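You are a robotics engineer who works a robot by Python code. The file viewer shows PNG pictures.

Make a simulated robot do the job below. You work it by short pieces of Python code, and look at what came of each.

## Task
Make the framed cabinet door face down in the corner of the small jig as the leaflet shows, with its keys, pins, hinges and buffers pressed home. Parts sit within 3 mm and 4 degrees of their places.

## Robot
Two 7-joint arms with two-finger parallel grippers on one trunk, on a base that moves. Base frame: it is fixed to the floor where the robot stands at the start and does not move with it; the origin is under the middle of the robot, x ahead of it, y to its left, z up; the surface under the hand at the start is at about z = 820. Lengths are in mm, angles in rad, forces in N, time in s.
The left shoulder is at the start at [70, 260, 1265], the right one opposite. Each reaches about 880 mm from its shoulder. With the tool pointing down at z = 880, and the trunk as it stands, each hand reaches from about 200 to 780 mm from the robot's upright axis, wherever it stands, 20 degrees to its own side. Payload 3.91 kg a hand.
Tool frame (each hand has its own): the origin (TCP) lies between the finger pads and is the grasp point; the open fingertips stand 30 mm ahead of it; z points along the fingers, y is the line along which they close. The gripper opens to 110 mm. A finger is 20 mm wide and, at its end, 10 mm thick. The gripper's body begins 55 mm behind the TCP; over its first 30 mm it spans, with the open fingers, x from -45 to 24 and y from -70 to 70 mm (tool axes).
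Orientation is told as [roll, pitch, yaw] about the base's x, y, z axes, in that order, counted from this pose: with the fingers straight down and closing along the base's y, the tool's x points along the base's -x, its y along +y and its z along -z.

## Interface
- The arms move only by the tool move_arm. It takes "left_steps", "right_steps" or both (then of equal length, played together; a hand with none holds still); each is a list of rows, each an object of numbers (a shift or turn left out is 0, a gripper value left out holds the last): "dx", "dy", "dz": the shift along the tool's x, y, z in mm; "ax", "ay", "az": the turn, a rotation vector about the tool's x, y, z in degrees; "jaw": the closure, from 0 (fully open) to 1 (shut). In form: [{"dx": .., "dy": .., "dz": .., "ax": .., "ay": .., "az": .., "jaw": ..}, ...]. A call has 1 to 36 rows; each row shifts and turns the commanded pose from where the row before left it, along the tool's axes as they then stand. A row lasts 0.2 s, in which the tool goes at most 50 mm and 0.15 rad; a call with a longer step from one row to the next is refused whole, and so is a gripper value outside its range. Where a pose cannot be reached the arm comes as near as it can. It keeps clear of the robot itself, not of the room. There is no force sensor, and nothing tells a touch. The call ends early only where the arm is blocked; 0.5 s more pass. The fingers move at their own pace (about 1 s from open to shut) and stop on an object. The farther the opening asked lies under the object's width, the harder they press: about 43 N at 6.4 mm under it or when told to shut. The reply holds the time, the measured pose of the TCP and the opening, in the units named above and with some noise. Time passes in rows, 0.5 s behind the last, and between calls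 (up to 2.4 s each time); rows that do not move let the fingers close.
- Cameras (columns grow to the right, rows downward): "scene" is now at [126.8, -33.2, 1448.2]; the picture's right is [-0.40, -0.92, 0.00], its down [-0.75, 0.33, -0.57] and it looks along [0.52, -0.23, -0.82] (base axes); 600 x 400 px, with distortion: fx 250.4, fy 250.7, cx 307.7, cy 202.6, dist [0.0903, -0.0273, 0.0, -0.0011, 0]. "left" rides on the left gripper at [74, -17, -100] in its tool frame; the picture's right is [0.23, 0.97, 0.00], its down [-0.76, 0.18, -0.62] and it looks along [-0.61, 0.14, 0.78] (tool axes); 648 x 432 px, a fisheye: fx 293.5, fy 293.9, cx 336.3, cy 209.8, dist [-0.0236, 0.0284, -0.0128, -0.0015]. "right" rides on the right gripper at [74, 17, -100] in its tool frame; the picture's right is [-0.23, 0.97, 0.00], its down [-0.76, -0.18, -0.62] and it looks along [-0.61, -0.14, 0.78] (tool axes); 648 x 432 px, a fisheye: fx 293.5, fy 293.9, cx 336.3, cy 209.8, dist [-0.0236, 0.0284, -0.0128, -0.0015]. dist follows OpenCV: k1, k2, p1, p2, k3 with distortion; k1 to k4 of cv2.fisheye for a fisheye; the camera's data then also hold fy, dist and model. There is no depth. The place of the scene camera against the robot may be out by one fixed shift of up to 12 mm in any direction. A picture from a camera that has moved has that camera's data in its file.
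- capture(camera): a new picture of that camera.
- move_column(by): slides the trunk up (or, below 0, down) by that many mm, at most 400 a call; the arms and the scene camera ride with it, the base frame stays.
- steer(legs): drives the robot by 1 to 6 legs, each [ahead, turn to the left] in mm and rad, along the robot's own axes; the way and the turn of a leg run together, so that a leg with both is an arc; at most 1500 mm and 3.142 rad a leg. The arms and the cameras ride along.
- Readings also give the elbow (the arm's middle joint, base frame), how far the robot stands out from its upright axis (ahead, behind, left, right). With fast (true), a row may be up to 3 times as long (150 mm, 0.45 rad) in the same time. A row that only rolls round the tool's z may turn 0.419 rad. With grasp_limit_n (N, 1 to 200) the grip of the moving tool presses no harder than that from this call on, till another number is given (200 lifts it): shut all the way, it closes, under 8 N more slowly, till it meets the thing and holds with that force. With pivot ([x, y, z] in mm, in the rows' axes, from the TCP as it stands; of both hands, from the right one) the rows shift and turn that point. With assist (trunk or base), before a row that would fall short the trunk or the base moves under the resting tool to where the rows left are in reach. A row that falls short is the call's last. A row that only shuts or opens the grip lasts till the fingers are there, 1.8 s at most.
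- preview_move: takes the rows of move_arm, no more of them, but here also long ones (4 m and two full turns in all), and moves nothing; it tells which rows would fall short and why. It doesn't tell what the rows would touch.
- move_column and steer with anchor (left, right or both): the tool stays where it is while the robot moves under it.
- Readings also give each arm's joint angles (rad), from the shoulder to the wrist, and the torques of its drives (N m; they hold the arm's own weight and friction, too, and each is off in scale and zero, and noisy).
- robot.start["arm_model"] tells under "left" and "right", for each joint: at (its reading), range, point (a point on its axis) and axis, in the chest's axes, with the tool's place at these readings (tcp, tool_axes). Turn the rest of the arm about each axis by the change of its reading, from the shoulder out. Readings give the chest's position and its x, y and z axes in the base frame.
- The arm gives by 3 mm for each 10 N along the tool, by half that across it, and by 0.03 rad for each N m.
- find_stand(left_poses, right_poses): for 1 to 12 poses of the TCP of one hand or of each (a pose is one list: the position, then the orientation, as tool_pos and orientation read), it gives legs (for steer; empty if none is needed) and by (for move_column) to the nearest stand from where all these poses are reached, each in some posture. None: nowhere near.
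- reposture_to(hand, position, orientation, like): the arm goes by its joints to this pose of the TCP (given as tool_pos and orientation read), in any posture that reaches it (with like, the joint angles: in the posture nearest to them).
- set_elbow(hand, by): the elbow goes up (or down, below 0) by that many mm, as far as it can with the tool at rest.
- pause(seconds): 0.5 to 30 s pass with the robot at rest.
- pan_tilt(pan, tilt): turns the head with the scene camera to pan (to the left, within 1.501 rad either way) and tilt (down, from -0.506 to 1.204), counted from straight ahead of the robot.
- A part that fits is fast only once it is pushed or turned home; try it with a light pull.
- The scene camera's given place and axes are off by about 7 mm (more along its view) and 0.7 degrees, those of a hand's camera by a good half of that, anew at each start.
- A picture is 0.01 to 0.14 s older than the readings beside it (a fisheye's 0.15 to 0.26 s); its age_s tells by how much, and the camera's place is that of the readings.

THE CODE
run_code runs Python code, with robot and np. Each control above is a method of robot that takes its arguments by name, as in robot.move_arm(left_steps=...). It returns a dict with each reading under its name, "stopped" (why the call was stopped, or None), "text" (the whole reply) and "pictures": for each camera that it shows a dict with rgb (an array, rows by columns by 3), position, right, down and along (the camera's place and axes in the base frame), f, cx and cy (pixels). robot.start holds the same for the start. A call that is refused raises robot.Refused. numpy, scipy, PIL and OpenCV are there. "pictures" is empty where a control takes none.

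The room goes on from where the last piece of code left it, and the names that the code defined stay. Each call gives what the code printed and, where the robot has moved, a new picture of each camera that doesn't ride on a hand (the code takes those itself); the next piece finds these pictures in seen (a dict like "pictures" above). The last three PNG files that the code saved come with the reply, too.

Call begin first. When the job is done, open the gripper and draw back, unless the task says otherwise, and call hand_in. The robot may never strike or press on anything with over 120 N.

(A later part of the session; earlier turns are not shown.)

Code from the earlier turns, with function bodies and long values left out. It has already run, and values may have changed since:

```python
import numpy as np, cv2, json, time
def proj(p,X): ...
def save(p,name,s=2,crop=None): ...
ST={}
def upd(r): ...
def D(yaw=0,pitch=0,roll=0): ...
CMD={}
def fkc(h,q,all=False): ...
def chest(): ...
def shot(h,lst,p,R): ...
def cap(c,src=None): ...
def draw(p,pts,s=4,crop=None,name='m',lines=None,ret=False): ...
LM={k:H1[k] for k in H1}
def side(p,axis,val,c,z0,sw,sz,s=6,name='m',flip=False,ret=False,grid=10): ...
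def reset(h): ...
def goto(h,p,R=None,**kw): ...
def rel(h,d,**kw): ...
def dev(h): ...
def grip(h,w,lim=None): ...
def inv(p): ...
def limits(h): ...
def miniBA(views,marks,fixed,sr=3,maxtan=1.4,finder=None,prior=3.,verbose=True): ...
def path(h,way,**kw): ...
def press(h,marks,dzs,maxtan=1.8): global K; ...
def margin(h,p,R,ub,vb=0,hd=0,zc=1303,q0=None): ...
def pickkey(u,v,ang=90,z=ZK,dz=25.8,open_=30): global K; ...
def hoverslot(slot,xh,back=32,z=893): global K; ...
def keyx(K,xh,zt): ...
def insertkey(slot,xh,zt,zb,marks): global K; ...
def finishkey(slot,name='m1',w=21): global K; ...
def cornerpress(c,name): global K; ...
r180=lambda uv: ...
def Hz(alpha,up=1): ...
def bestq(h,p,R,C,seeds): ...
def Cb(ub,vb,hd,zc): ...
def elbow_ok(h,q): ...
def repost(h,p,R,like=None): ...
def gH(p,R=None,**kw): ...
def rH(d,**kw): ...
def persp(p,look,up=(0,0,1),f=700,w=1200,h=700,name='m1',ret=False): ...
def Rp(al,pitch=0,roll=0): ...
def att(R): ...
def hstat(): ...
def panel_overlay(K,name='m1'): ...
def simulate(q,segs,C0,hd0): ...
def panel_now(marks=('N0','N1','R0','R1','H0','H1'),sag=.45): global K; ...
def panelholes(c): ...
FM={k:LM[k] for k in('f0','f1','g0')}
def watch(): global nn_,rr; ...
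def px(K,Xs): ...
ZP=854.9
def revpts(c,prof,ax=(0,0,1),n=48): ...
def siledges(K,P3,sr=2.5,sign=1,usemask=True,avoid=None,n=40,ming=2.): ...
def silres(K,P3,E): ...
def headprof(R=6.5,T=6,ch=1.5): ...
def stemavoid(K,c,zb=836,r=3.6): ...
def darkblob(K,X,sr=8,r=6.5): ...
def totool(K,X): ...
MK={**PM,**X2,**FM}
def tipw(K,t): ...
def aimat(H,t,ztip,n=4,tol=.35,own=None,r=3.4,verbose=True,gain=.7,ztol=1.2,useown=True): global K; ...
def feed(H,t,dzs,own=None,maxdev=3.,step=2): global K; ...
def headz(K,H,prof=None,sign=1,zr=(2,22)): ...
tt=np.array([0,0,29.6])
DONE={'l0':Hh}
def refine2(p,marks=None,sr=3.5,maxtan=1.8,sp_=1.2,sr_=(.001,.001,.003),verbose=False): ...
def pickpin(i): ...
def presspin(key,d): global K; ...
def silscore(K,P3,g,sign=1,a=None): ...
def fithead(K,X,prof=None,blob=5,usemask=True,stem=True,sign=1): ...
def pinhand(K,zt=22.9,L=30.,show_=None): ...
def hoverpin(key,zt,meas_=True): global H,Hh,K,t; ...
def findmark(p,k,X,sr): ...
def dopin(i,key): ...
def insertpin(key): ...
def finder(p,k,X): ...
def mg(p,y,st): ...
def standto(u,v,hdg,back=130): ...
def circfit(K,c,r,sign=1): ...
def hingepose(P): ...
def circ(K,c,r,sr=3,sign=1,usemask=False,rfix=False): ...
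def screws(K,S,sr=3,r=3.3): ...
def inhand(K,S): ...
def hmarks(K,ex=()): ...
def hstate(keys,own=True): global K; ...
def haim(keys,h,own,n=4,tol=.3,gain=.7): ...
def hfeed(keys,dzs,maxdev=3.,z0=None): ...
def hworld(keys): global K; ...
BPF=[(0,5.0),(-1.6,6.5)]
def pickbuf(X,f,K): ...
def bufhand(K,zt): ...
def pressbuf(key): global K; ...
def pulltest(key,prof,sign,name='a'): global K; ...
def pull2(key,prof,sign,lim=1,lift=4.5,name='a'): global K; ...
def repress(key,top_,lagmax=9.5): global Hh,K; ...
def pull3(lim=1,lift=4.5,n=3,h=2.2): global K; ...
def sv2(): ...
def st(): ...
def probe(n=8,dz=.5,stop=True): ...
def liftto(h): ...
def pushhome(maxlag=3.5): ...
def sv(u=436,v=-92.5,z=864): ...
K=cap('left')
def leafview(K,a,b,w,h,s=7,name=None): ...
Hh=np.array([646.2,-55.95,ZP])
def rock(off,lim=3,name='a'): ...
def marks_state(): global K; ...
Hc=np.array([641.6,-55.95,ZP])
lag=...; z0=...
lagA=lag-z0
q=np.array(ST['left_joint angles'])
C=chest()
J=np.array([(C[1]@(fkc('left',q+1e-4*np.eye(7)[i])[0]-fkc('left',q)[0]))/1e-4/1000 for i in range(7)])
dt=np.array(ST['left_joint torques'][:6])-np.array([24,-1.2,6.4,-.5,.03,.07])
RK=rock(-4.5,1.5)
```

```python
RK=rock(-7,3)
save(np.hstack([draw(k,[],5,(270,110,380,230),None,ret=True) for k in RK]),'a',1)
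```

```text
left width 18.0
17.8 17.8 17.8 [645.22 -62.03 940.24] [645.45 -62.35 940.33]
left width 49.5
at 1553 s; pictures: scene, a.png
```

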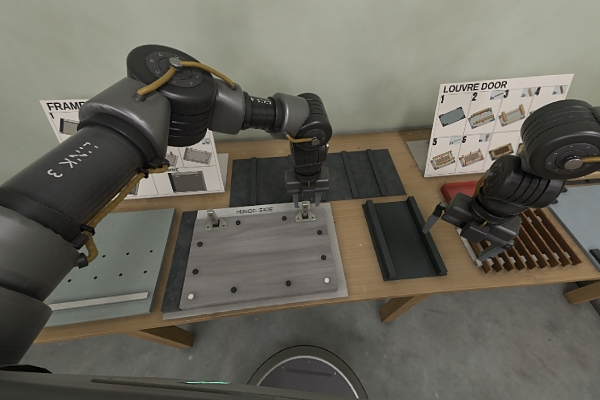

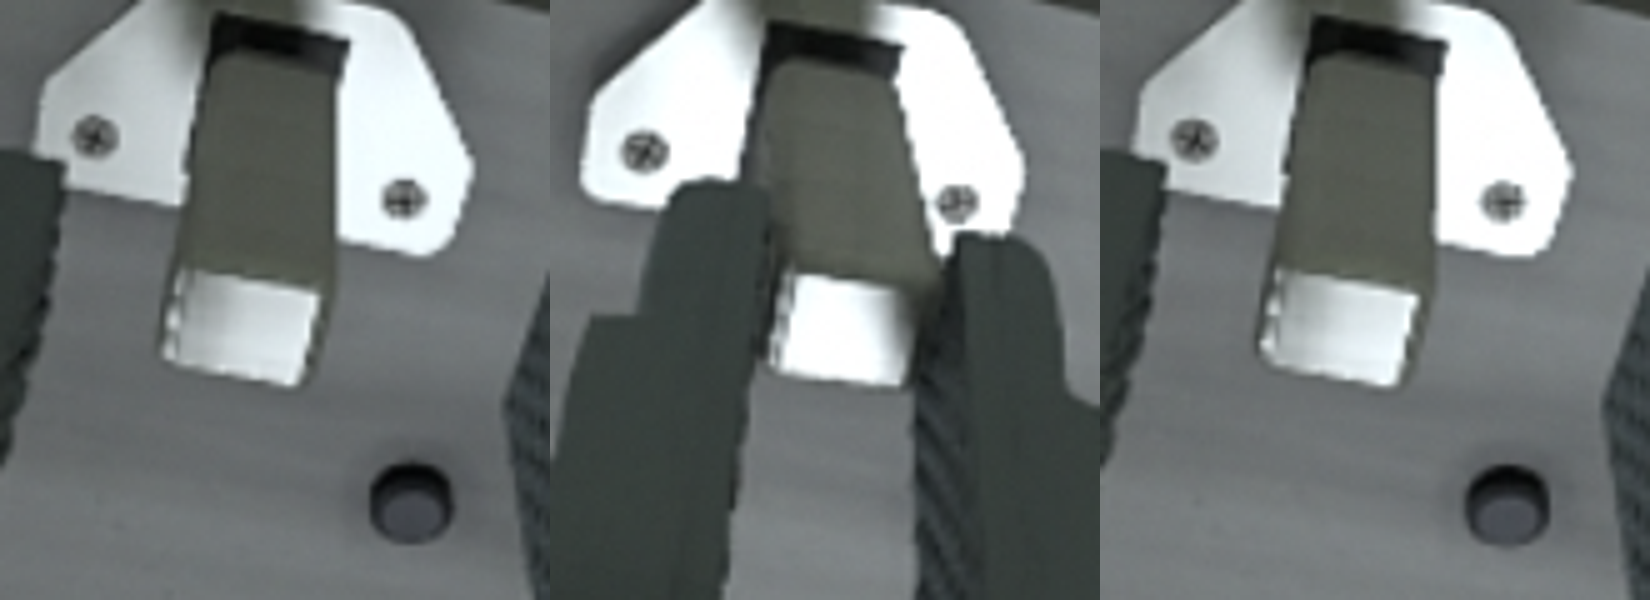

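```python
RK=rock(-4.5,1.5); RK2=rock(-4.5,1.5)
save(np.hstack([draw(k,[],4,(270,110,380,230),None,ret=True) for k in RK[:2]+RK2[:2]]),'a',1)
```

```text
left width 17.3
17.3 17.3 17.3 [646.02 -61.37 941.14] [645.83 -61.21 940.62]
left width 50.6
left width 17.4
17.4 17.4 17.4 [645.94 -61.37 939.78] [646.26 -61.46 940.56]
left width 50.4
at 1566 s; pictures: scene, a.png
```

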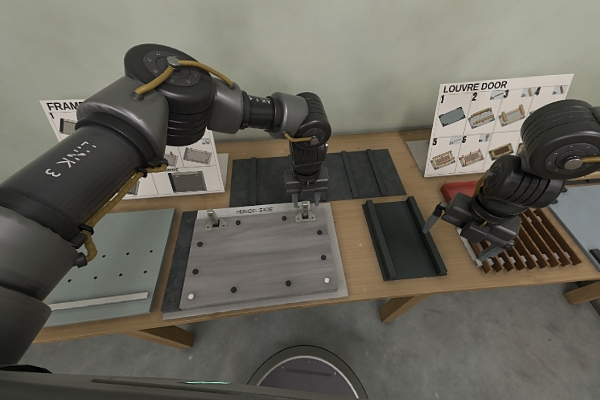

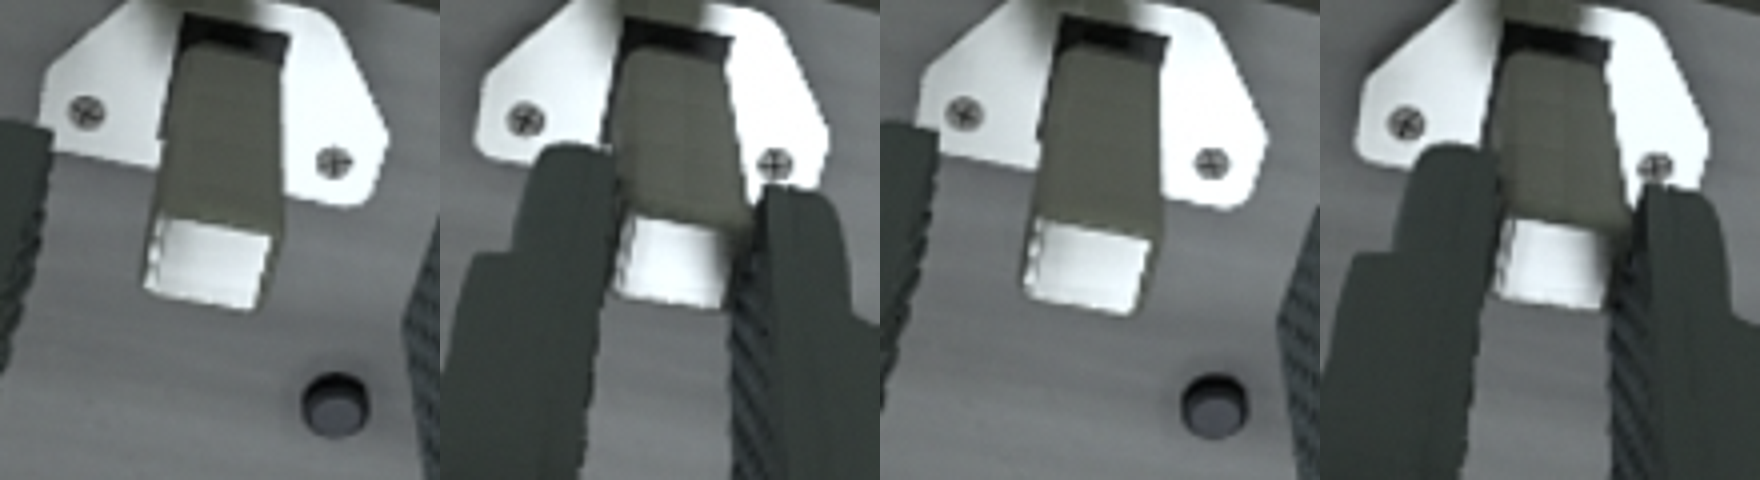

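```python
def presshinge(Hc,lagmax,verbose=True):
    global K
    aimat(Hc,tt,925,own='x',useown=False,tol=.8,n=2,ztol=1.5,verbose=False)
    grip('left',28,60)
    aimat(Hc,tt,862,own='x',useown=False,tol=.6,n=3,ztol=1.2,verbose=False)
    z0=None
    for dz in [0,4,2.5,3,3,3,3,3,3]:
        if dz: rel('left',[0,0,-dz],free=False,quiet=True,tail=2,step=1.5)
        marks_state(); w=tipw(K,tt); lag=K['T'][0][2]-CMD['left'][0][2]; z0=lag if z0 is None else z0
        if lag-z0>lagmax-1.5: break
    print('pressed: tip',(w-Hc).round(2),'lag',round(lag-z0,2),K['nmarks'],ST['left_joint torques'][:6],ST['left_grip_width'])
    upd(robot.pause(seconds=.5))
    rel('left',[0,0,lag-z0+8],free=False,quiet=True,tail=1,step=5); grip('left',50,20)
    rel('left',[0,0,45],free=False,quiet=True,tail=1,step=15)
presshinge(Hc,8); RK=rock(-4.5,1.5)
presshinge(Hc,18); RK2=rock(-4.5,1.5); RK3=rock(-4.5,1.5)
save(np.hstack([draw(k,[],4,(270,110,380,230),None,ret=True) for k in [RK[0],RK[1],RK2[1],RK3[1]]]),'a',1)
```

```text
left width 28.3
pressed: tip [-0.45 -0.01  2.7 ] lag 7.27 3 [18.02, -0.96, 4.27, 0.53, 0.82, -0.11] 28.1
left width 50.3
left width 19.8
19.8 19.8 19.8 [645.95 -61.03 938.67] [646.35 -59.26 939.08]
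left width 49.5
left width 27.8
pressed: tip [-0.56  0.34  2.88] lag 16.69 3 [9.78, 0.54, 1.07, 0.24, 0.92, -0.35] 27.7
left width 49.7
left width 19.3
19.3 19.3 19.3 [645.95 -60.47 939.51] [646.24 -59.89 940.43]
left width 49.9
left width 17.8
17.8 17.8 17.8 [646.7  -60.83 940.29] [645.86 -59.27 939.86]
left width 49.6
at 1626 s; pictures: scene, a.png
```

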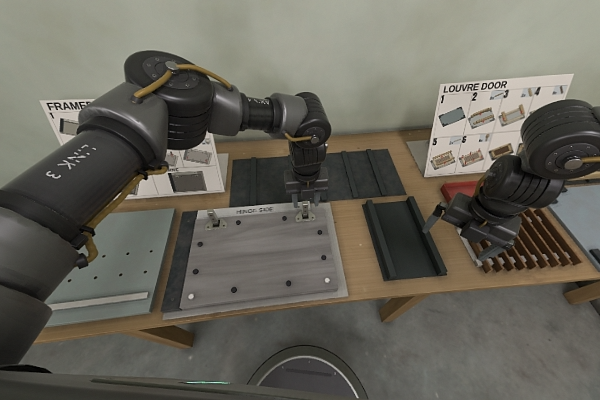

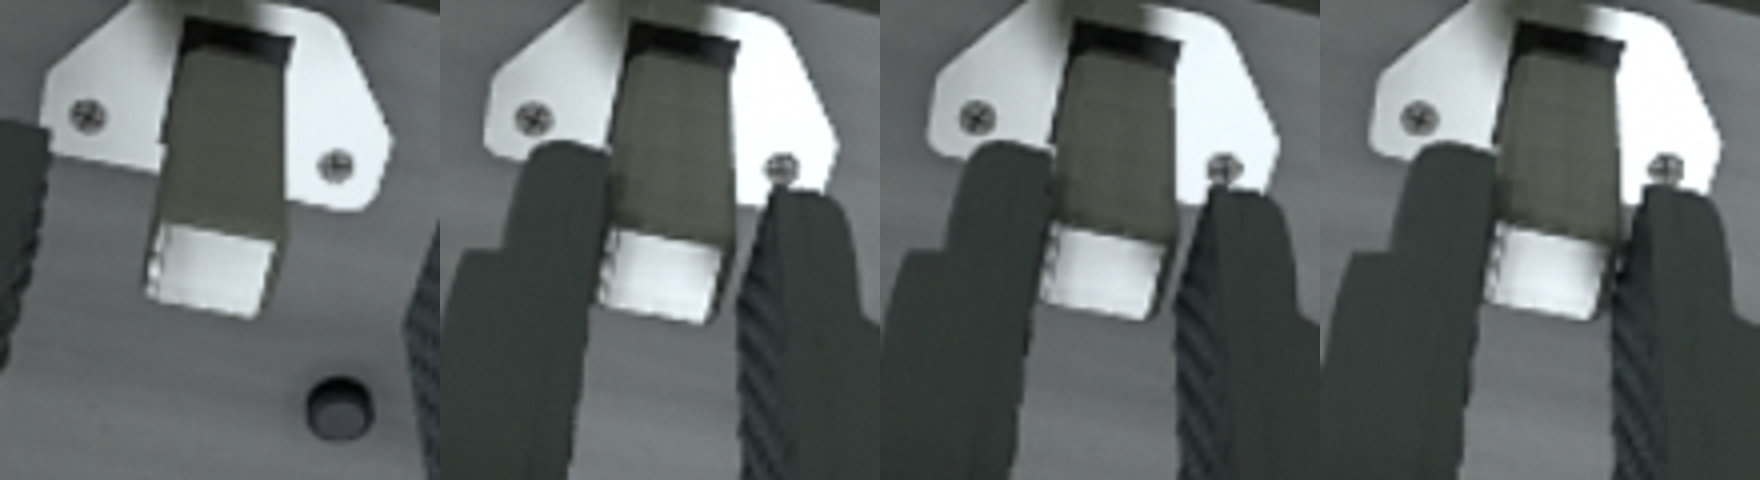

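```python
goto('left',(620,-30,975),D(-180),jaw=110,quiet=True)
V3=[]
for p in [(660,-20,985),(660,100,985),(660,230,985),(560,230,965),(470,200,950),(470,60,950),(480,-60,950),(570,-50,965)]:
    shot('left',V3,p,D(-180))
M,V4=miniBA(V3,MK,list(FM),finder=finder,maxtan=1.6,prior=2.)
for k in M: print(k,(M[k][:2]-LM[k[1:].upper()][:2]).round(2),end='; ')
save(V3[1],'a',2)
```

```text
rms 0.04 41
Pl0 3 [577.93 249.3  861.61]
Pn0 3 [437.92 146.89 861.78]
Ph1 5 [638.54   7.25 861.82]
Ph0 5 [638.29 147.02 861.85]
Pr0 3 [578.49 -95.43 861.69]
Pn1 3 [438.21   7.12 861.73]
Pl1 6 [497.94 249.37 861.47]
Pr1 4 [498.61 -95.41 861.6 ]
Pl0 [-0.18 -1.47]; Pn0 [-0.82 -1.61]; Ph1 [-0.04 -1.91]; Ph0 [-0.22 -1.86]; Pr0 [-0.39 -1.65]; Pn1 [-0.36 -1.41]; Pl1 [-0.43 -1.39]; Pr1 [-0.27 -1.4 ];
at 1639 s; pictures: scene, a.png
```

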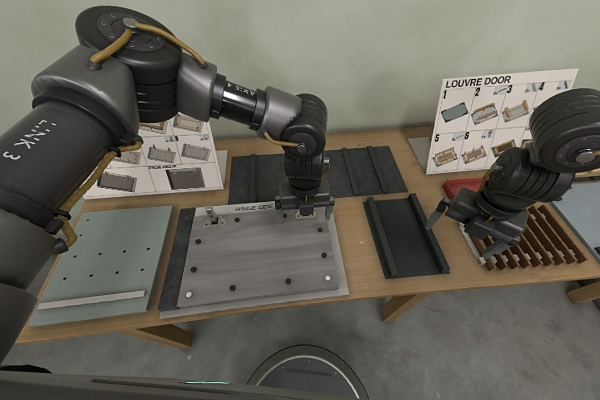

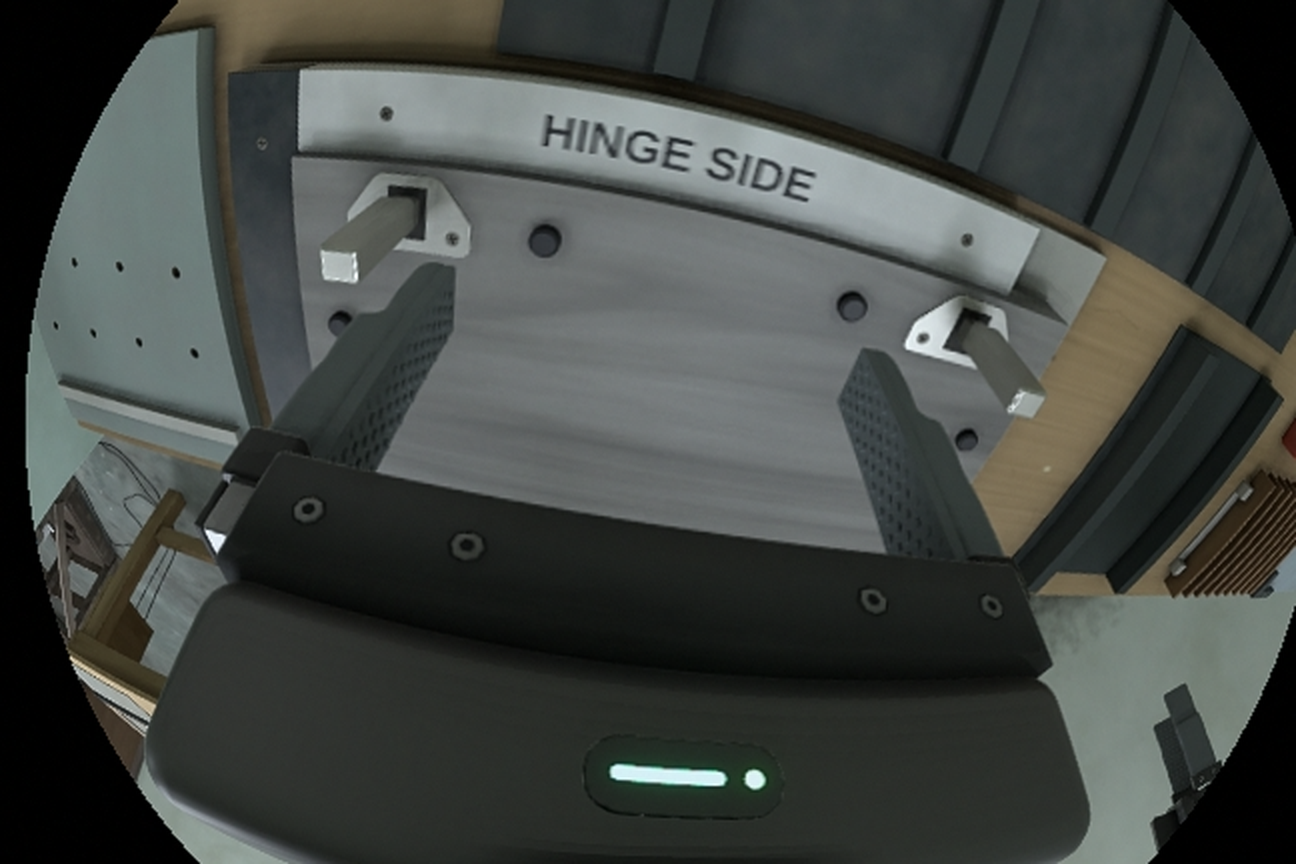

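```python
path('left',[((500,100,965),D(-180)),((390,78,935),D(-180)),((390,78,874),D(-180),12)],tail=1,quiet=True)
reset('right')
path('right',[((520,-250,990),D(-245)),((540,-148,925),D(-270)),((540,-146,873.2),D(-270),12)],tail=2,quiet=True)
def watch():
    Kr=cap('right',('tool','cam')); Kl=cap('left',('tool','cam')); out=[]
    for K_,k in ((Kl,'Pn0'),(Kl,'Pn1')):
        f=fithead(K_,M[k],blob=4,stem=False,usemask=False); out.append((f[0][:2].round(2).tolist(),proj(K_,f[0]).round(1).tolist()))
    print('L',dev('left')[0],'R',Kr['T'][0].round(1),dev('right')[0],ST['right_joint torques'][:4],out)
watch()
for v in (-133,-130,-128,-126.5,-125.5):
    goto('right',(540,v,873.2),D(-270),step=3,tail=2,free=False,quiet=True); watch()
goto('right',(540,-135,873.2),D(-270),step=3,tail=1,free=False,quiet=True)
for u in (400,403,405,406):
    goto('left',(u,78,874),D(-180),step=3,tail=2,free=False,quiet=True); watch()
```

```text
L [ 0.42  0.47 -0.87] R [ 539.7 -148.5  872.3] [-0.31 -0.73  0.01] [19.41, -1.53, 7.6, 1.81] [([436.63, 146.38], [192.8, 70.0]), ([436.92, 6.54], [497.3, 137.8])]
L [ 0.36  0.36 -0.83] R [ 539.3 -132.3  873.6] [-0.68  0.74  0.39] [19.36, -2.03, 7.66, 2.13] [([436.74, 146.13], [193.1, 69.6]), ([437.04, 6.38], [497.5, 137.5])]
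L [-0.3  -0.03 -0.31] R [ 539.  -131.4  873.1] [-1.02 -1.36 -0.07] [19.27, -4.12, 8.54, 2.13] [([436.06, 146.13], [192.6, 69.6]), ([436.12, 5.81], [497.0, 137.3])]
L [ 0.37 -0.89 -0.27] R [ 540.2 -130.4  872.9] [ 0.17 -2.4  -0.29] [18.78, -5.88, 9.51, 2.15] [([436.96, 146.06], [191.1, 68.9]), ([436.99, 5.8], [495.8, 136.4])]
L [ 0.45 -1.11 -0.27] R [ 540.1 -130.2  872.9] [ 0.09 -3.72 -0.28] [18.0, -7.17, 9.71, 2.72] [([436.75, 145.93], [191.0, 69.5]), ([436.85, 5.56], [495.7, 136.9])]
L [ 0.42 -1.03 -0.22] R [ 540.1 -129.5  872.4] [ 0.05 -4.01 -0.8 ] [18.09, -6.0, 9.5, 3.38] [([436.7, 147.09], [188.8, 69.3]), ([436.78, 6.73], [494.0, 136.3])]
L [ 0.64  1.76 -1.43] R [ 539.3 -135.8  873.8] [-0.69 -0.82  0.59] [19.01, -2.62, 7.55, 1.62] [([436.62, 147.66], [191.2, 92.8]), ([436.81, 7.98], [488.2, 156.1])]
L [-0.75  1.11 -1.3 ] R [ 538.3 -135.1  873.4] [-1.67 -0.07  0.2 ] [19.3, -2.38, 7.98, 1.63] [([437.52, 147.21], [190.9, 94.1]), ([437.75, 7.38], [487.7, 157.4])]
L [-2.9   1.71 -0.73] R [ 538.9 -135.2  874.1] [-1.08 -0.2   0.91] [19.52, -2.1, 7.56, 1.99] [([437.1, 148.06], [190.8, 94.2]), ([437.28, 7.66], [487.7, 157.6])]
L [-3.75  1.53 -0.98] R [ 538.8 -135.2  874.3] [-1.22 -0.21  1.06] [19.23, -2.72, 7.65, 1.58] [([437.3, 147.76], [190.7, 94.4]), ([437.46, 7.62], [487.7, 157.7])]
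at 1654 s; pictures: scene
```

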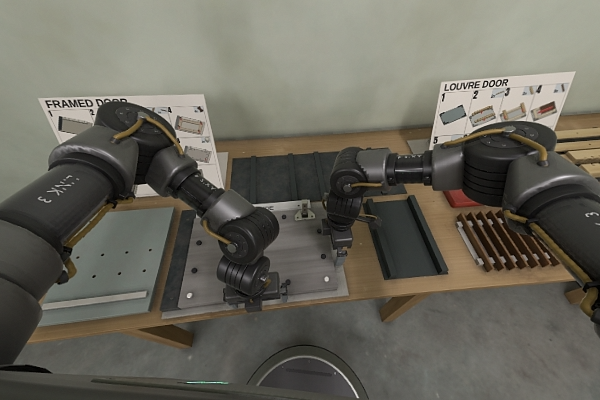

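```python
goto('left',(396,78,874),D(-180),step=4,tail=2,free=False,quiet=True); watch()
for v in (-127,-125,-123.8,-122.6):
    goto('right',(540,v,873.2),D(-270),step=3,tail=2,free=False,quiet=True); watch()
goto('right',(540,-138,873.2),D(-270),step=4,tail=1,free=False,quiet=True); watch()
```

```text
L [ 1.12  0.01 -0.25] R [ 538.1 -136.2  874.2] [-1.93 -1.24  1.02] [19.5, -2.56, 7.8, 1.79] [([437.13, 147.99], [188.6, 82.8]), ([437.62, 7.94], [488.4, 146.8])]
L [ 1.38 -0.34 -0.45] R [ 538.6 -129.2  873.4] [-1.37 -2.22  0.19] [19.13, -4.29, 9.13, 2.98] [([437.12, 148.03], [187.6, 83.4]), ([437.58, 7.96], [487.7, 147.3])]
L [ 1.04  0.03 -0.31] R [ 538.9 -129.5  873.8] [-1.1  -4.51  0.56] [18.89, -6.42, 9.83, 2.52] [([436.8, 148.57], [187.5, 83.3]), ([437.2, 8.34], [487.7, 147.2])]
L [ 1.26  0.12 -0.36] R [ 538.9 -129.5  873.7] [-1.11 -5.65  0.54] [17.99, -7.32, 10.25, 3.68] [([436.76, 148.52], [187.7, 83.9]), ([437.15, 8.26], [487.7, 147.9])]
L [ 0.74 -0.87 -0.76] R [ 538.5 -129.   873.1] [-1.54 -6.43 -0.12] [17.85, -8.09, 10.82, 3.4] [([436.5, 147.42], [187.5, 83.6]), ([436.85, 7.7], [487.6, 147.6])]
L [ 0.8   0.64 -0.84] R [ 538.9 -139.6  874. ] [-1.11 -1.62  0.75] [19.77, -2.1, 7.99, 2.11] [([436.66, 147.86], [189.5, 83.7]), ([436.96, 8.15], [489.3, 148.2])]
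at 1660 s; pictures: scene
```

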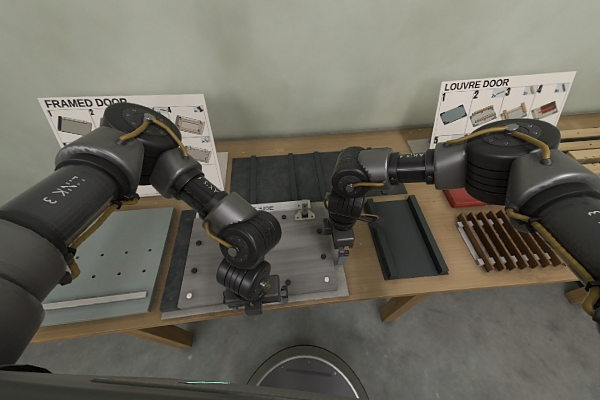

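```python
for u in (404,407,408.5):
    goto('left',(u,78,874),D(-180),step=3,tail=2,free=False,quiet=True); watch()
path('left',[((390,78,875),D(-180),6),((390,78,940),D(-180),20)],quiet=True)
path('right',[((540,-150,930),D(-270),15),((500,-300,1010),D(-230)),((450,-380,1020),D(-220))],quiet=True)
def survey():
    global M,V4
    V3=[]
    for p in [(470,60,950),(480,-60,950),(570,-50,970),(660,-20,985),(660,100,985),(660,230,985),(560,230,970),(470,200,950)]:
        shot('left',V3,p,D(-180))
    M,V4=miniBA(V3,MK,list(FM),finder=finder,maxtan=1.6,prior=2.,verbose=False)
    for k in M: print(k,(M[k][:2]-LM[k[1:].upper()][:2]).round(2),M[k][2].round(2),end='; ')
survey()
```

```text
L [-2.9   1.61 -1.84] R [ 538.8 -138.5  873.9] [-1.2  -0.52  0.67] [19.95, -2.02, 7.79, 1.84] [([436.35, 148.06], [189.5, 94.5]), ([436.57, 8.44], [487.4, 157.7])]
L [-5.13  0.36 -2.  ] R [ 538.4 -137.9  873.6] [-1.64  0.14  0.4 ] [19.41, -1.95, 7.79, 1.67] [([437.04, 146.76], [189.3, 94.8]), ([437.35, 7.37], [487.5, 157.9])]
L [-6.54  0.39 -1.96] R [ 537.7 -137.7  874.5] [-2.29  0.32  1.31] [19.35, -2.36, 7.73, 1.61] [([437.01, 146.84], [189.2, 94.9]), ([437.4, 7.35], [487.6, 158.1])]
Pl0 [-0.26 -0.18] 861.59; Pn0 [-0.92 -0.14] 861.59; Ph1 [-0.02 -0.58] 861.81; Ph0 [-0.27 -0.58] 861.77; Pr0 [-0.28  0.03] 861.94; Pn1 [-0.37  0.05] 861.67; Pl1 [-0.47 -0.13] 861.42; Pr1 [-0.12  0.27] 861.85;
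at 1678 s; pictures: scene
```

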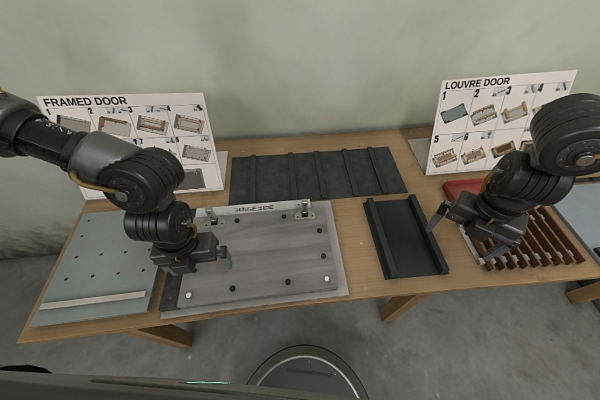

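```python
MK.update(M)
def finalpress(X,htop,lagmax=15,own='x',ztr=958):
    global K
    p=CMD['left'][0]
    path('left',[((p[0],p[1],max(p[2],ztr)),D(-180),25),((X[0],X[1],ztr),D(-180)),((X[0],X[1],ZP+29.6+htop+8),D(-180),20)],tail=2,quiet=True)
    aimat(np.r_[X[:2],ZP],tt,ZP+htop+3,own=own,useown=False,tol=.9,n=3,ztol=1.5,verbose=False)
    z0=None; out=[]
    for dz in [0,5,3,3,3,2,2,2]:
        if dz: rel('left',[0,0,-dz],free=False,quiet=True,tail=2,step=1.6)
        K=refine2(cap('left',('tool','cam')),{k:v for k,v in MK.items() if k!=own},sp_=1.5); w=tipw(K,tt); lag=K['T'][0][2]-CMD['left'][0][2]; z0=lag if z0 is None else z0
        out.append((round(float(w[2]-ZP),1),round(float(lag-z0),1),K['nmarks']))
        if lag-z0>lagmax-1.2: break
    print(own,'off',(w[:2]-X[:2]).round(1),out,ST['left_joint torques'][0])
    rel('left',[0,0,lag-z0+10],free=False,quiet=True,tail=1,step=5)
grip('left',0,60)
for k in ['Pl1','Pl0','Ph0','Ph1']:
    finalpress(MK[k],6,own=k,ztr=958 if k[1]=='h' or k=='Pl0' else 925)
```

```text
left width 0.1
Pl1 off [-0.5 -0.8] [(10.0, 0.0, 1), (6.3, 1.3, 1), (5.8, 3.9, 1), (5.7, 6.7, 1), (5.9, 9.9, 1), (5.9, 12.0, 1), (5.4, 13.4, 1), (5.3, 15.4, 1)] 4.76
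Pl0 off [-0.1 -0.6] [(9.8, 0.0, 1), (6.1, 1.3, 1), (6.0, 4.3, 1), (6.3, 7.5, 0), (5.7, 10.0, 1), (5.8, 12.0, 1), (5.9, 14.1, 0)] 8.08
Ph0 off [0.8 0.1] [(9.3, 0.0, 4), (6.3, 2.0, 4), (6.2, 4.9, 4), (6.0, 7.7, 4), (5.9, 10.6, 4), (5.9, 12.6, 4), (5.9, 14.6, 4)] 8.78
Ph1 off [0.2 0.2] [(9.9, 0.0, 3), (6.7, 1.8, 3), (6.6, 4.7, 3), (6.5, 7.6, 3), (6.5, 10.6, 3), (6.5, 12.5, 3), (6.4, 14.4, 3)] 8.95
at 1722 s; pictures: scene
```

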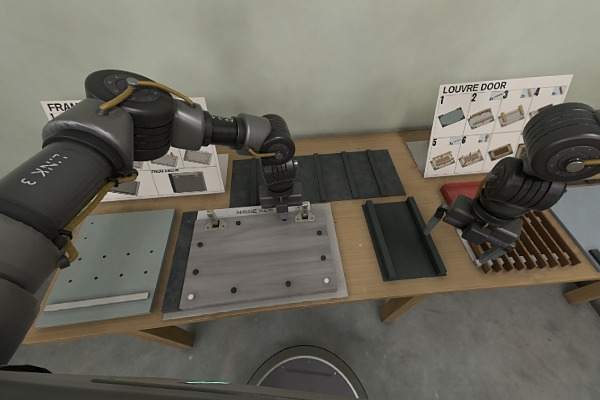

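```python
for k in ['Pr0','Pr1','Pn1','Pn0']:
    finalpress(MK[k],6,own=k,ztr=958 if k=='Pr0' else 920)
```

```text
Pr0 off [-0.2 -1.1] [(8.6, 0.0, 1), (6.7, 3.1, 1), (6.6, 5.9, 1), (7.0, 9.4, 1), (6.9, 12.2, 1), (6.9, 14.2, 1)] 11.36
Pr1 off [-1.1  0.4] [(7.8, 0.0, 1), (6.6, 3.8, 1), (6.4, 6.6, 1), (6.3, 9.5, 1), (6.2, 12.4, 1), (5.9, 14.0, 1)] 9.67
Pn1 off [0.  0.4] [(9.4, 0.0, 2), (6.3, 1.9, 2), (6.2, 4.8, 2), (6.1, 7.7, 2), (6.0, 10.6, 2), (6.0, 12.6, 2), (6.0, 14.6, 2)] 8.48
Pn0 off [ 0.4 -0.5] [(9.9, 0.0, 2), (6.3, 1.5, 2), (6.2, 4.4, 2), (6.0, 7.1, 2), (5.9, 10.1, 2), (5.9, 12.0, 2), (5.8, 14.0, 2)] 8.48
at 1762 s; pictures: scene
```

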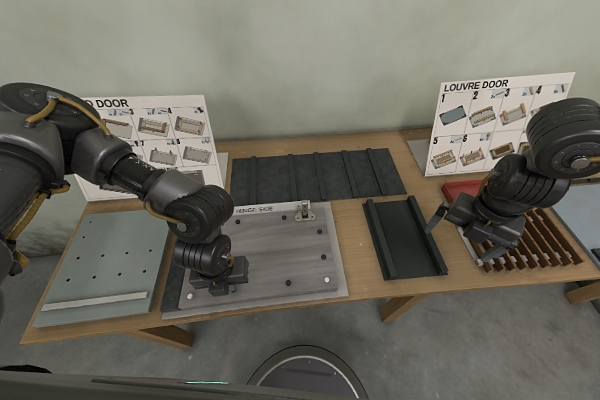

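```python
p=CMD['left'][0]
path('left',[((p[0],p[1],925),D(-180),20),((540,180,968),D(-180)),((641.6,213.4,965),D(-180))],jaw=50,tail=2,quiet=True); grip('left',50,20)
K=refine2(cap('left',('tool','cam')),verbose=True); r=screws(K,np.array([[632.1,235.9,857.2],[632.1,190.9,857.2]])); print(r)
HcB=np.r_[r[0].mean(0)[:2]+[9.5,0],ZP]; print(HcB)
presshinge(HcB,16)
Hh=HcB+[4.6,0,0]
RK=rock(4.5,1.5)
save(np.hstack([draw(k,[],4,(270,110,390,230),None,ret=True) for k in RK]),'a',1)
```

```text
left width 50.6
refine ['g0', 'Ph1', 'Ph0', 'Pr0', 'f1', 'f0'] [ 0.24 -0.28 -0.61] [-0.3 -0.2 -0.5] res 0.71
(array([[632.13885818, 235.11360346, 857.2       ],
       [632.34414131, 190.29992943, 857.2       ]]), array([[631.77764067, 235.14663552, 856.31472839],
       [631.98377516, 190.14710765, 856.31472839]]), [(np.float64(3.34), 36, np.float64(0.11)), (np.float64(3.25), 36, np.float64(0.09))])
[641.74149975 212.70676645 854.9       ]
left width 28.5
pressed: tip [0.14 0.59 1.02] lag 15.09 4 [7.63, -3.3, 2.64, 2.38, 1.87, 0.79] 28.5
left width 50.5
left width 17.6
17.6 17.6 17.6 [644.53 217.32 941.93] [646.46 217.11 939.98]
left width 50.7
at 1788 s; pictures: scene, a.png
```

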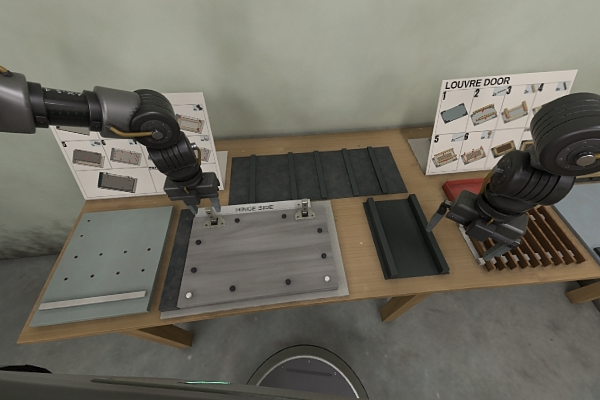

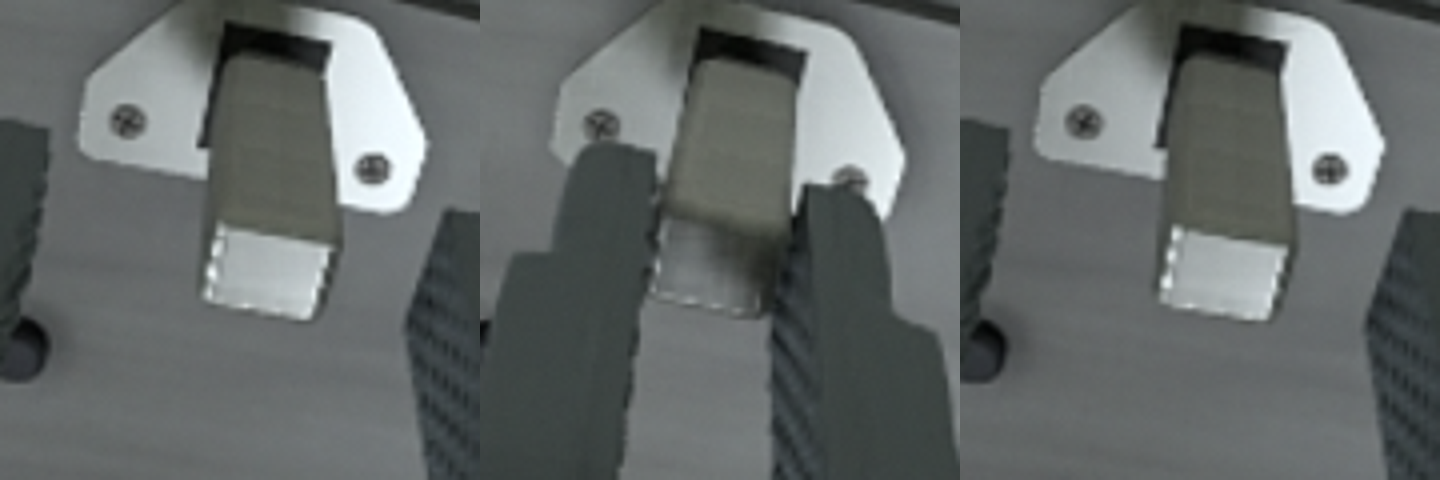

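```python
p=CMD['left'][0]; goto('left',(p[0],p[1],975),D(-180),step=20,quiet=True)
way=[((560,-300,1000),D(-250,-10)),((650,-200,970),D(-270,-45)),((657,-130,935),D(-270,-70)),((657,-72,930),D(-270,-70),15)]
path('right',way,dry=True)
path('right',way,tail=2,jaw=110); print(limits('right'))
Kr=cap('right'); save(Kr,'a',2); print(Kr['position'])
```

```text
19 every row is in reach
[1.89006 0.53743 1.02063 0.73809 0.80808 1.18013 2.46797]
[ 636.87583047 -194.01660855  892.81531703]
at 1794 s; pictures: scene, a.png
```

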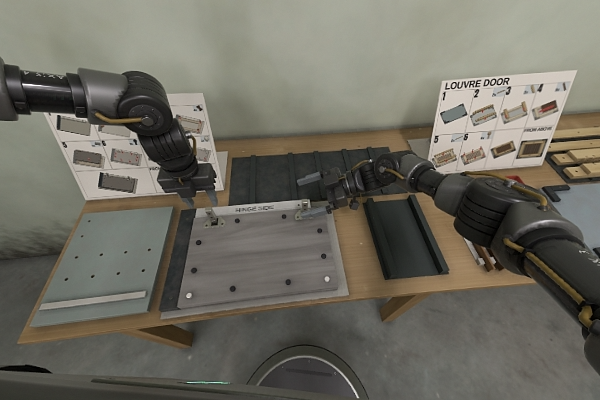

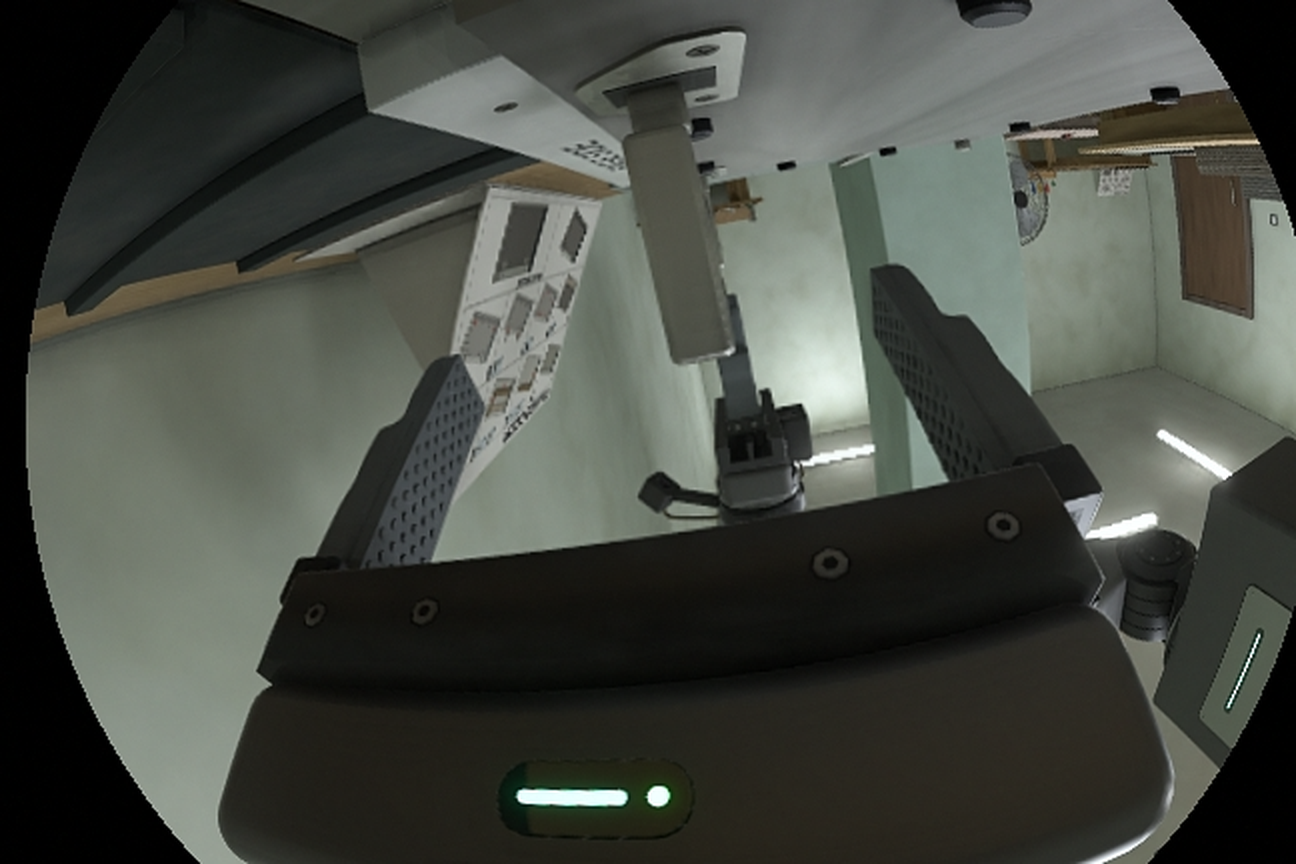

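```python
ims=[]
for z in (899,893.5):
    goto('right',(657,-72,z),D(-270,-70),step=8,tail=2)
    ks=[cap('right') for i in range(3)]; Kr=dict(ks[0]); Kr['rgb']=np.clip(np.mean([k['rgb'] for k in ks],0)*1.4,0,255).astype(np.uint8); print(Kr['position'])
    ims.append(side(Kr,'v',-80,641,858,56,16,24,None,ret=True))
save(np.vstack(ims),'a',1)
```

```text
[ 636.39442466 -194.27524805  863.03899873]
[ 636.96177766 -193.63303095  857.38135707]
at 1796 s; pictures: scene, a.png
```

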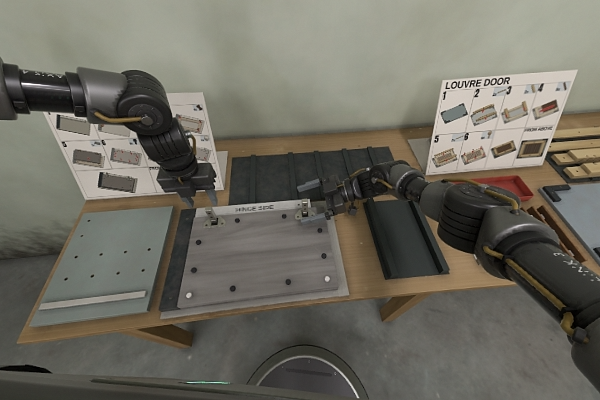

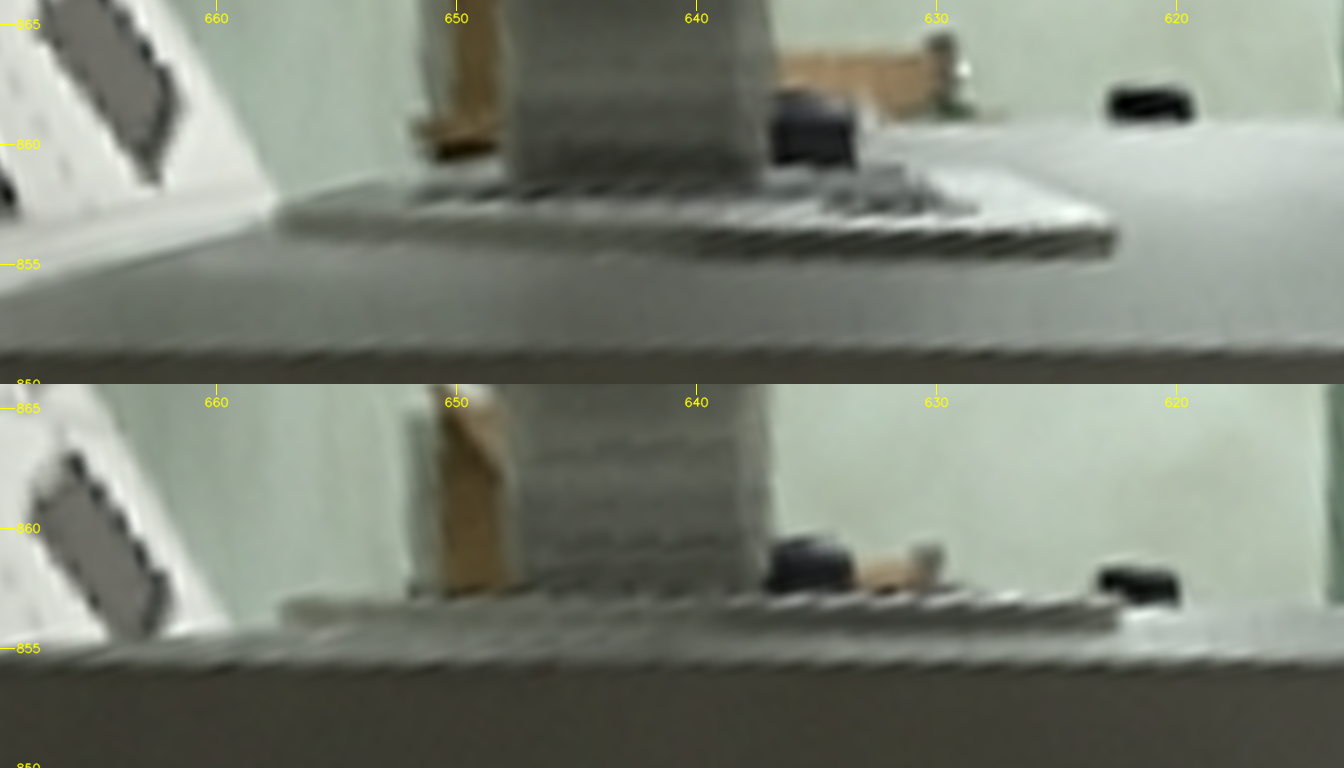

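```python
path('right',[((657,-72,935),D(-270,-70),12),((657,-150,940),D(-270,-70),20),((600,-220,975),D(-270,-55)),((470,-200,950),D(-270,-55))],quiet=True)
def presshinge(Hc,lagmax,verbose=True):
    global K
    aimat(Hc,tt,925,own='x',useown=False,tol=.8,n=2,ztol=1.5,verbose=False)
    grip('left',28,60)
    aimat(Hc,tt,862,own='x',useown=False,tol=.6,n=3,ztol=1.2,verbose=False)
    z0=None; out=[]
    for dz in [0,4,3,4,4,4,3,3,3,2]:
        if dz: rel('left',[0,0,-dz],free=False,quiet=True,tail=2,step=1.5)
        marks_state(); w=tipw(K,tt); lag=K['T'][0][2]-CMD['left'][0][2]; z0=lag if z0 is None else z0
        out.append((round(float(w[2]-ZP),1),round(float(lag-z0),1),ST['left_joint torques'][0]))
        if lag-z0>lagmax-1.5: break
    print('pressed: tip',(w-Hc).round(2),out)
    upd(robot.pause(seconds=1))
    rel('left',[0,0,lag-z0+8],free=False,quiet=True,tail=1,step=4); grip('left',50,20)
    rel('left',[0,0,75],free=False,quiet=True,tail=1,step=15)
presshinge(HcB,23)
HcA=np.array([641.7,-56.2,ZP])
goto('left',(HcA[0],HcA[1],970),D(-180),tail=2,quiet=True)
K=refine2(cap('left',('tool','cam'))); r=screws(K,np.array([[632.2,-33.7,857.],[632.2,-78.7,857.]])); print(r); HcA=np.r_[r[0].mean(0)[:2]+[9.5,0],ZP]
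presshinge(HcA,23)
```

```text
left width 28.4
pressed: tip [-0.09 -0.89  1.1 ] [(7.2, 0.0, 21.68), (3.1, -0.0, 21.14), (1.5, 1.4, 20.43), (1.4, 5.2, 17.81), (1.4, 9.3, 14.15), (1.3, 13.2, 10.56), (1.2, 16.1, 8.14), (1.2, 19.0, 6.02), (1.1, 21.9, 3.43)]
left width 50.5
(array([[632.39648793, -33.8176208 , 857.        ],
       [632.1852024 , -78.79486432, 857.        ]]), array([[632.35342357, -33.81272315, 856.89159474],
       [632.14203347, -78.81222664, 856.89159474]]), [(np.float64(3.22), 36, np.float64(0.12)), (np.float64(3.2), 36, np.float64(0.11))])
left width 28.3
pressed: tip [ 0.82 -0.48  2.84] [(7.5, 0.0, 23.7), (3.0, -0.5, 24.18), (2.8, 2.3, 21.46), (2.8, 6.3, 18.17), (2.9, 10.4, 14.16), (3.0, 14.6, 10.26), (2.9, 17.4, 7.03), (2.8, 20.3, 4.11), (2.8, 23.4, 1.34)]
left width 50.6
at 1841 s; pictures: scene
```

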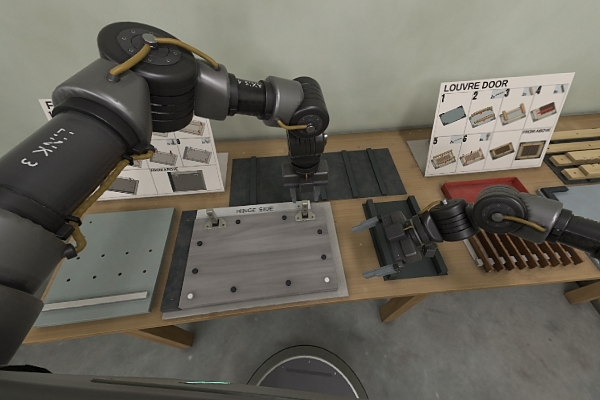

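```python
H=DONE['b1']; key='b1'; Hh=H.copy()
goto('right',(451,-178,903),D(-270,-55),step=12,tail=1,quiet=True)
path('left',[((560,-10,972),D(-150)),((H[0],H[1]+25,945),D(-90)),((H[0],H[1],910),D(-90),12)],tail=2,quiet=True); grip('left',32,20)
K=refine2(cap('left',('tool','cam'))); f=fithead(K,np.r_[H[:2],863.2],prof=BPF,stem=False,sign=-1,usemask=False); print(f); Hh=np.r_[f[0][:2],ZP]
F=[sv()]
grip('left',0,60)
aimat(Hh,tt,866,own='x',useown=False,tol=.7,n=3,ztol=1.5)
feed(Hh,tt,[0,5,4,4,4,3,3,2],maxdev=21,step=1.6); F.append(sv()); upd(robot.pause(seconds=1))
lag=dev('left')[0][2]; rel('left',[0,0,lag+12],free=False,quiet=True,tail=1,step=4); grip('left',32,20); F.append(sv())
aimat(Hh,tt,ZP+2.8,own='x',useown=False,tol=.35,n=4,ztol=.7,gain=.6); F.append(sv())
save(np.hstack(F),'a',1)
```

```text
left width 31.8
(array([435.15470493, -92.69381064, 863.2       ]), 39, np.float64(0.38669398597203875))
left width 0.0
 marks 4 tip [436.53 -91.79 880.89] own None None err [ -1.37  -0.9  -14.89]
 marks 3 tip [433.91 -92.11 866.53] own None None err [ 1.24 -0.58 -0.53]
 marks 3 tip [435.02 -92.36 866.7 ] own None None err [ 0.14 -0.33 -0.7 ]
 down 0 depth -11.81 off [-0.16  0.36] lag 0.0 3 [19.66, -2.03, 7.78, 1.76, -0.01, 0.04] 0.0
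 down 5 depth -8.25 off [-0.57  1.2 ] lag 1.44 3 [18.95, -2.33, 7.63, 1.44, 0.06, 0.21] 0.0
 down 4 depth -8.02 off [-0.62  0.85] lag 5.21 3 [16.74, -2.13, 5.76, 1.29, 0.42, -0.01] 0.0
 down 4 depth -7.98 off [-0.57  0.95] lag 9.17 3 [13.97, -1.3, 3.92, -0.09, 0.6, -0.44] 0.0
 down 4 depth -7.69 off [-0.42  0.81] lag 12.89 3 [11.88, -0.58, 2.23, -0.13, 0.78, -0.6] 0.0
 down 3 depth -7.68 off [-0.43  0.92] lag 15.87 3 [10.02, -0.15, 0.17, -0.62, 0.69, -0.38] 0.0
 down 3 depth -7.53 off [-0.37  0.97] lag 18.73 3 [7.22, -1.59, -0.4, -0.95, 1.27, -0.64] 0.0
 down 2 depth -7.03 off [-0.2   0.68] lag 20.23 3 [5.83, -0.73, -1.2, -1.61, 1.39, -0.65] 0.0
left width 32.2
 marks 4 tip [435.49 -90.44 873.83] own None None err [ -0.33  -2.26 -16.13]
 marks 3 tip [435.05 -92.56 859.15] own None None err [ 0.1  -0.14 -1.45]
 marks 3 tip [434.71 -92.62 858.26] own None None err [ 0.44 -0.08 -0.56]
 marks 3 tip [434.59 -92.63 858.37] own None None err [ 0.57 -0.06 -0.67]
 marks 3 tip [435.66 -92.92 858.27] own None None err [-0.5   0.23 -0.57]
at 1865 s; pictures: scene, a.png
```

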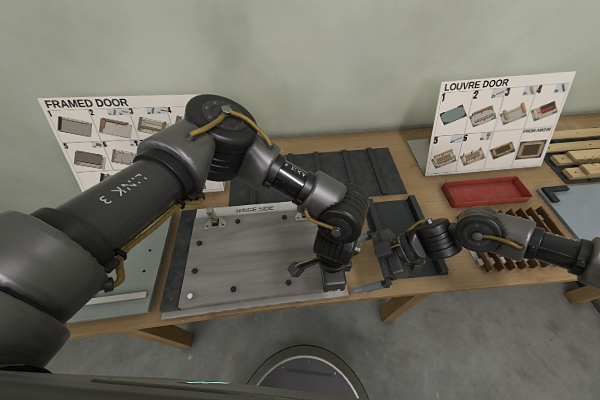

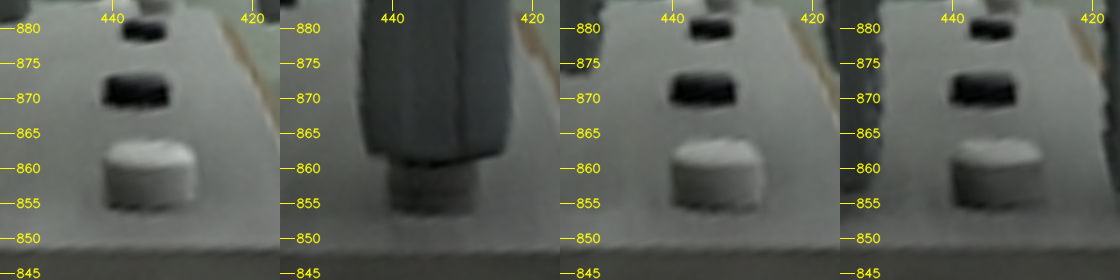

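```python
grip('left',18,8); F=[sv()]; grip('left',0,1)
for i in range(3):
    if ST['left_grip_width']>13.2: upd(robot.pause(seconds=1))
st(); F.append(sv())
for j in range(6):
    rel('left',[0,0,.6],tail=2,free=False,quiet=True); st(); F.append(sv())
save(np.vstack([np.hstack(F[:4]),np.hstack(F[4:8])]),'a',1)
```

```text
left width 18.9
left width 12.5
[434.87 -95.25 887.4 ] [ 0.31  0.74 -1.37] 12.5 [19.29, -1.36, 6.98, 1.91]
[435.   -95.5  888.39] [ 0.45  0.5  -0.99] 12.5 [19.35, -2.46, 7.06, 2.12]
[435.35 -94.87 890.21] [0.79 1.12 0.23] 12.5 [19.33, -2.25, 7.35, 1.64]
[435.35 -94.87 890.21] [ 0.79  1.12 -0.37] 12.5 [19.0, -1.78, 7.41, 1.83]
[435.83 -95.04 890.7 ] [ 1.28  0.95 -0.47] 12.5 [19.2, -1.36, 7.39, 1.77]
[435.21 -95.26 891.8 ] [0.65 0.73 0.02] 12.5 [19.32, -1.88, 7.18, 1.61]
[435.   -94.17 893.18] [0.44 1.82 0.8 ] 12.5 [19.35, -2.07, 7.35, 1.74]
at 1872 s; pictures: scene, a.png
```

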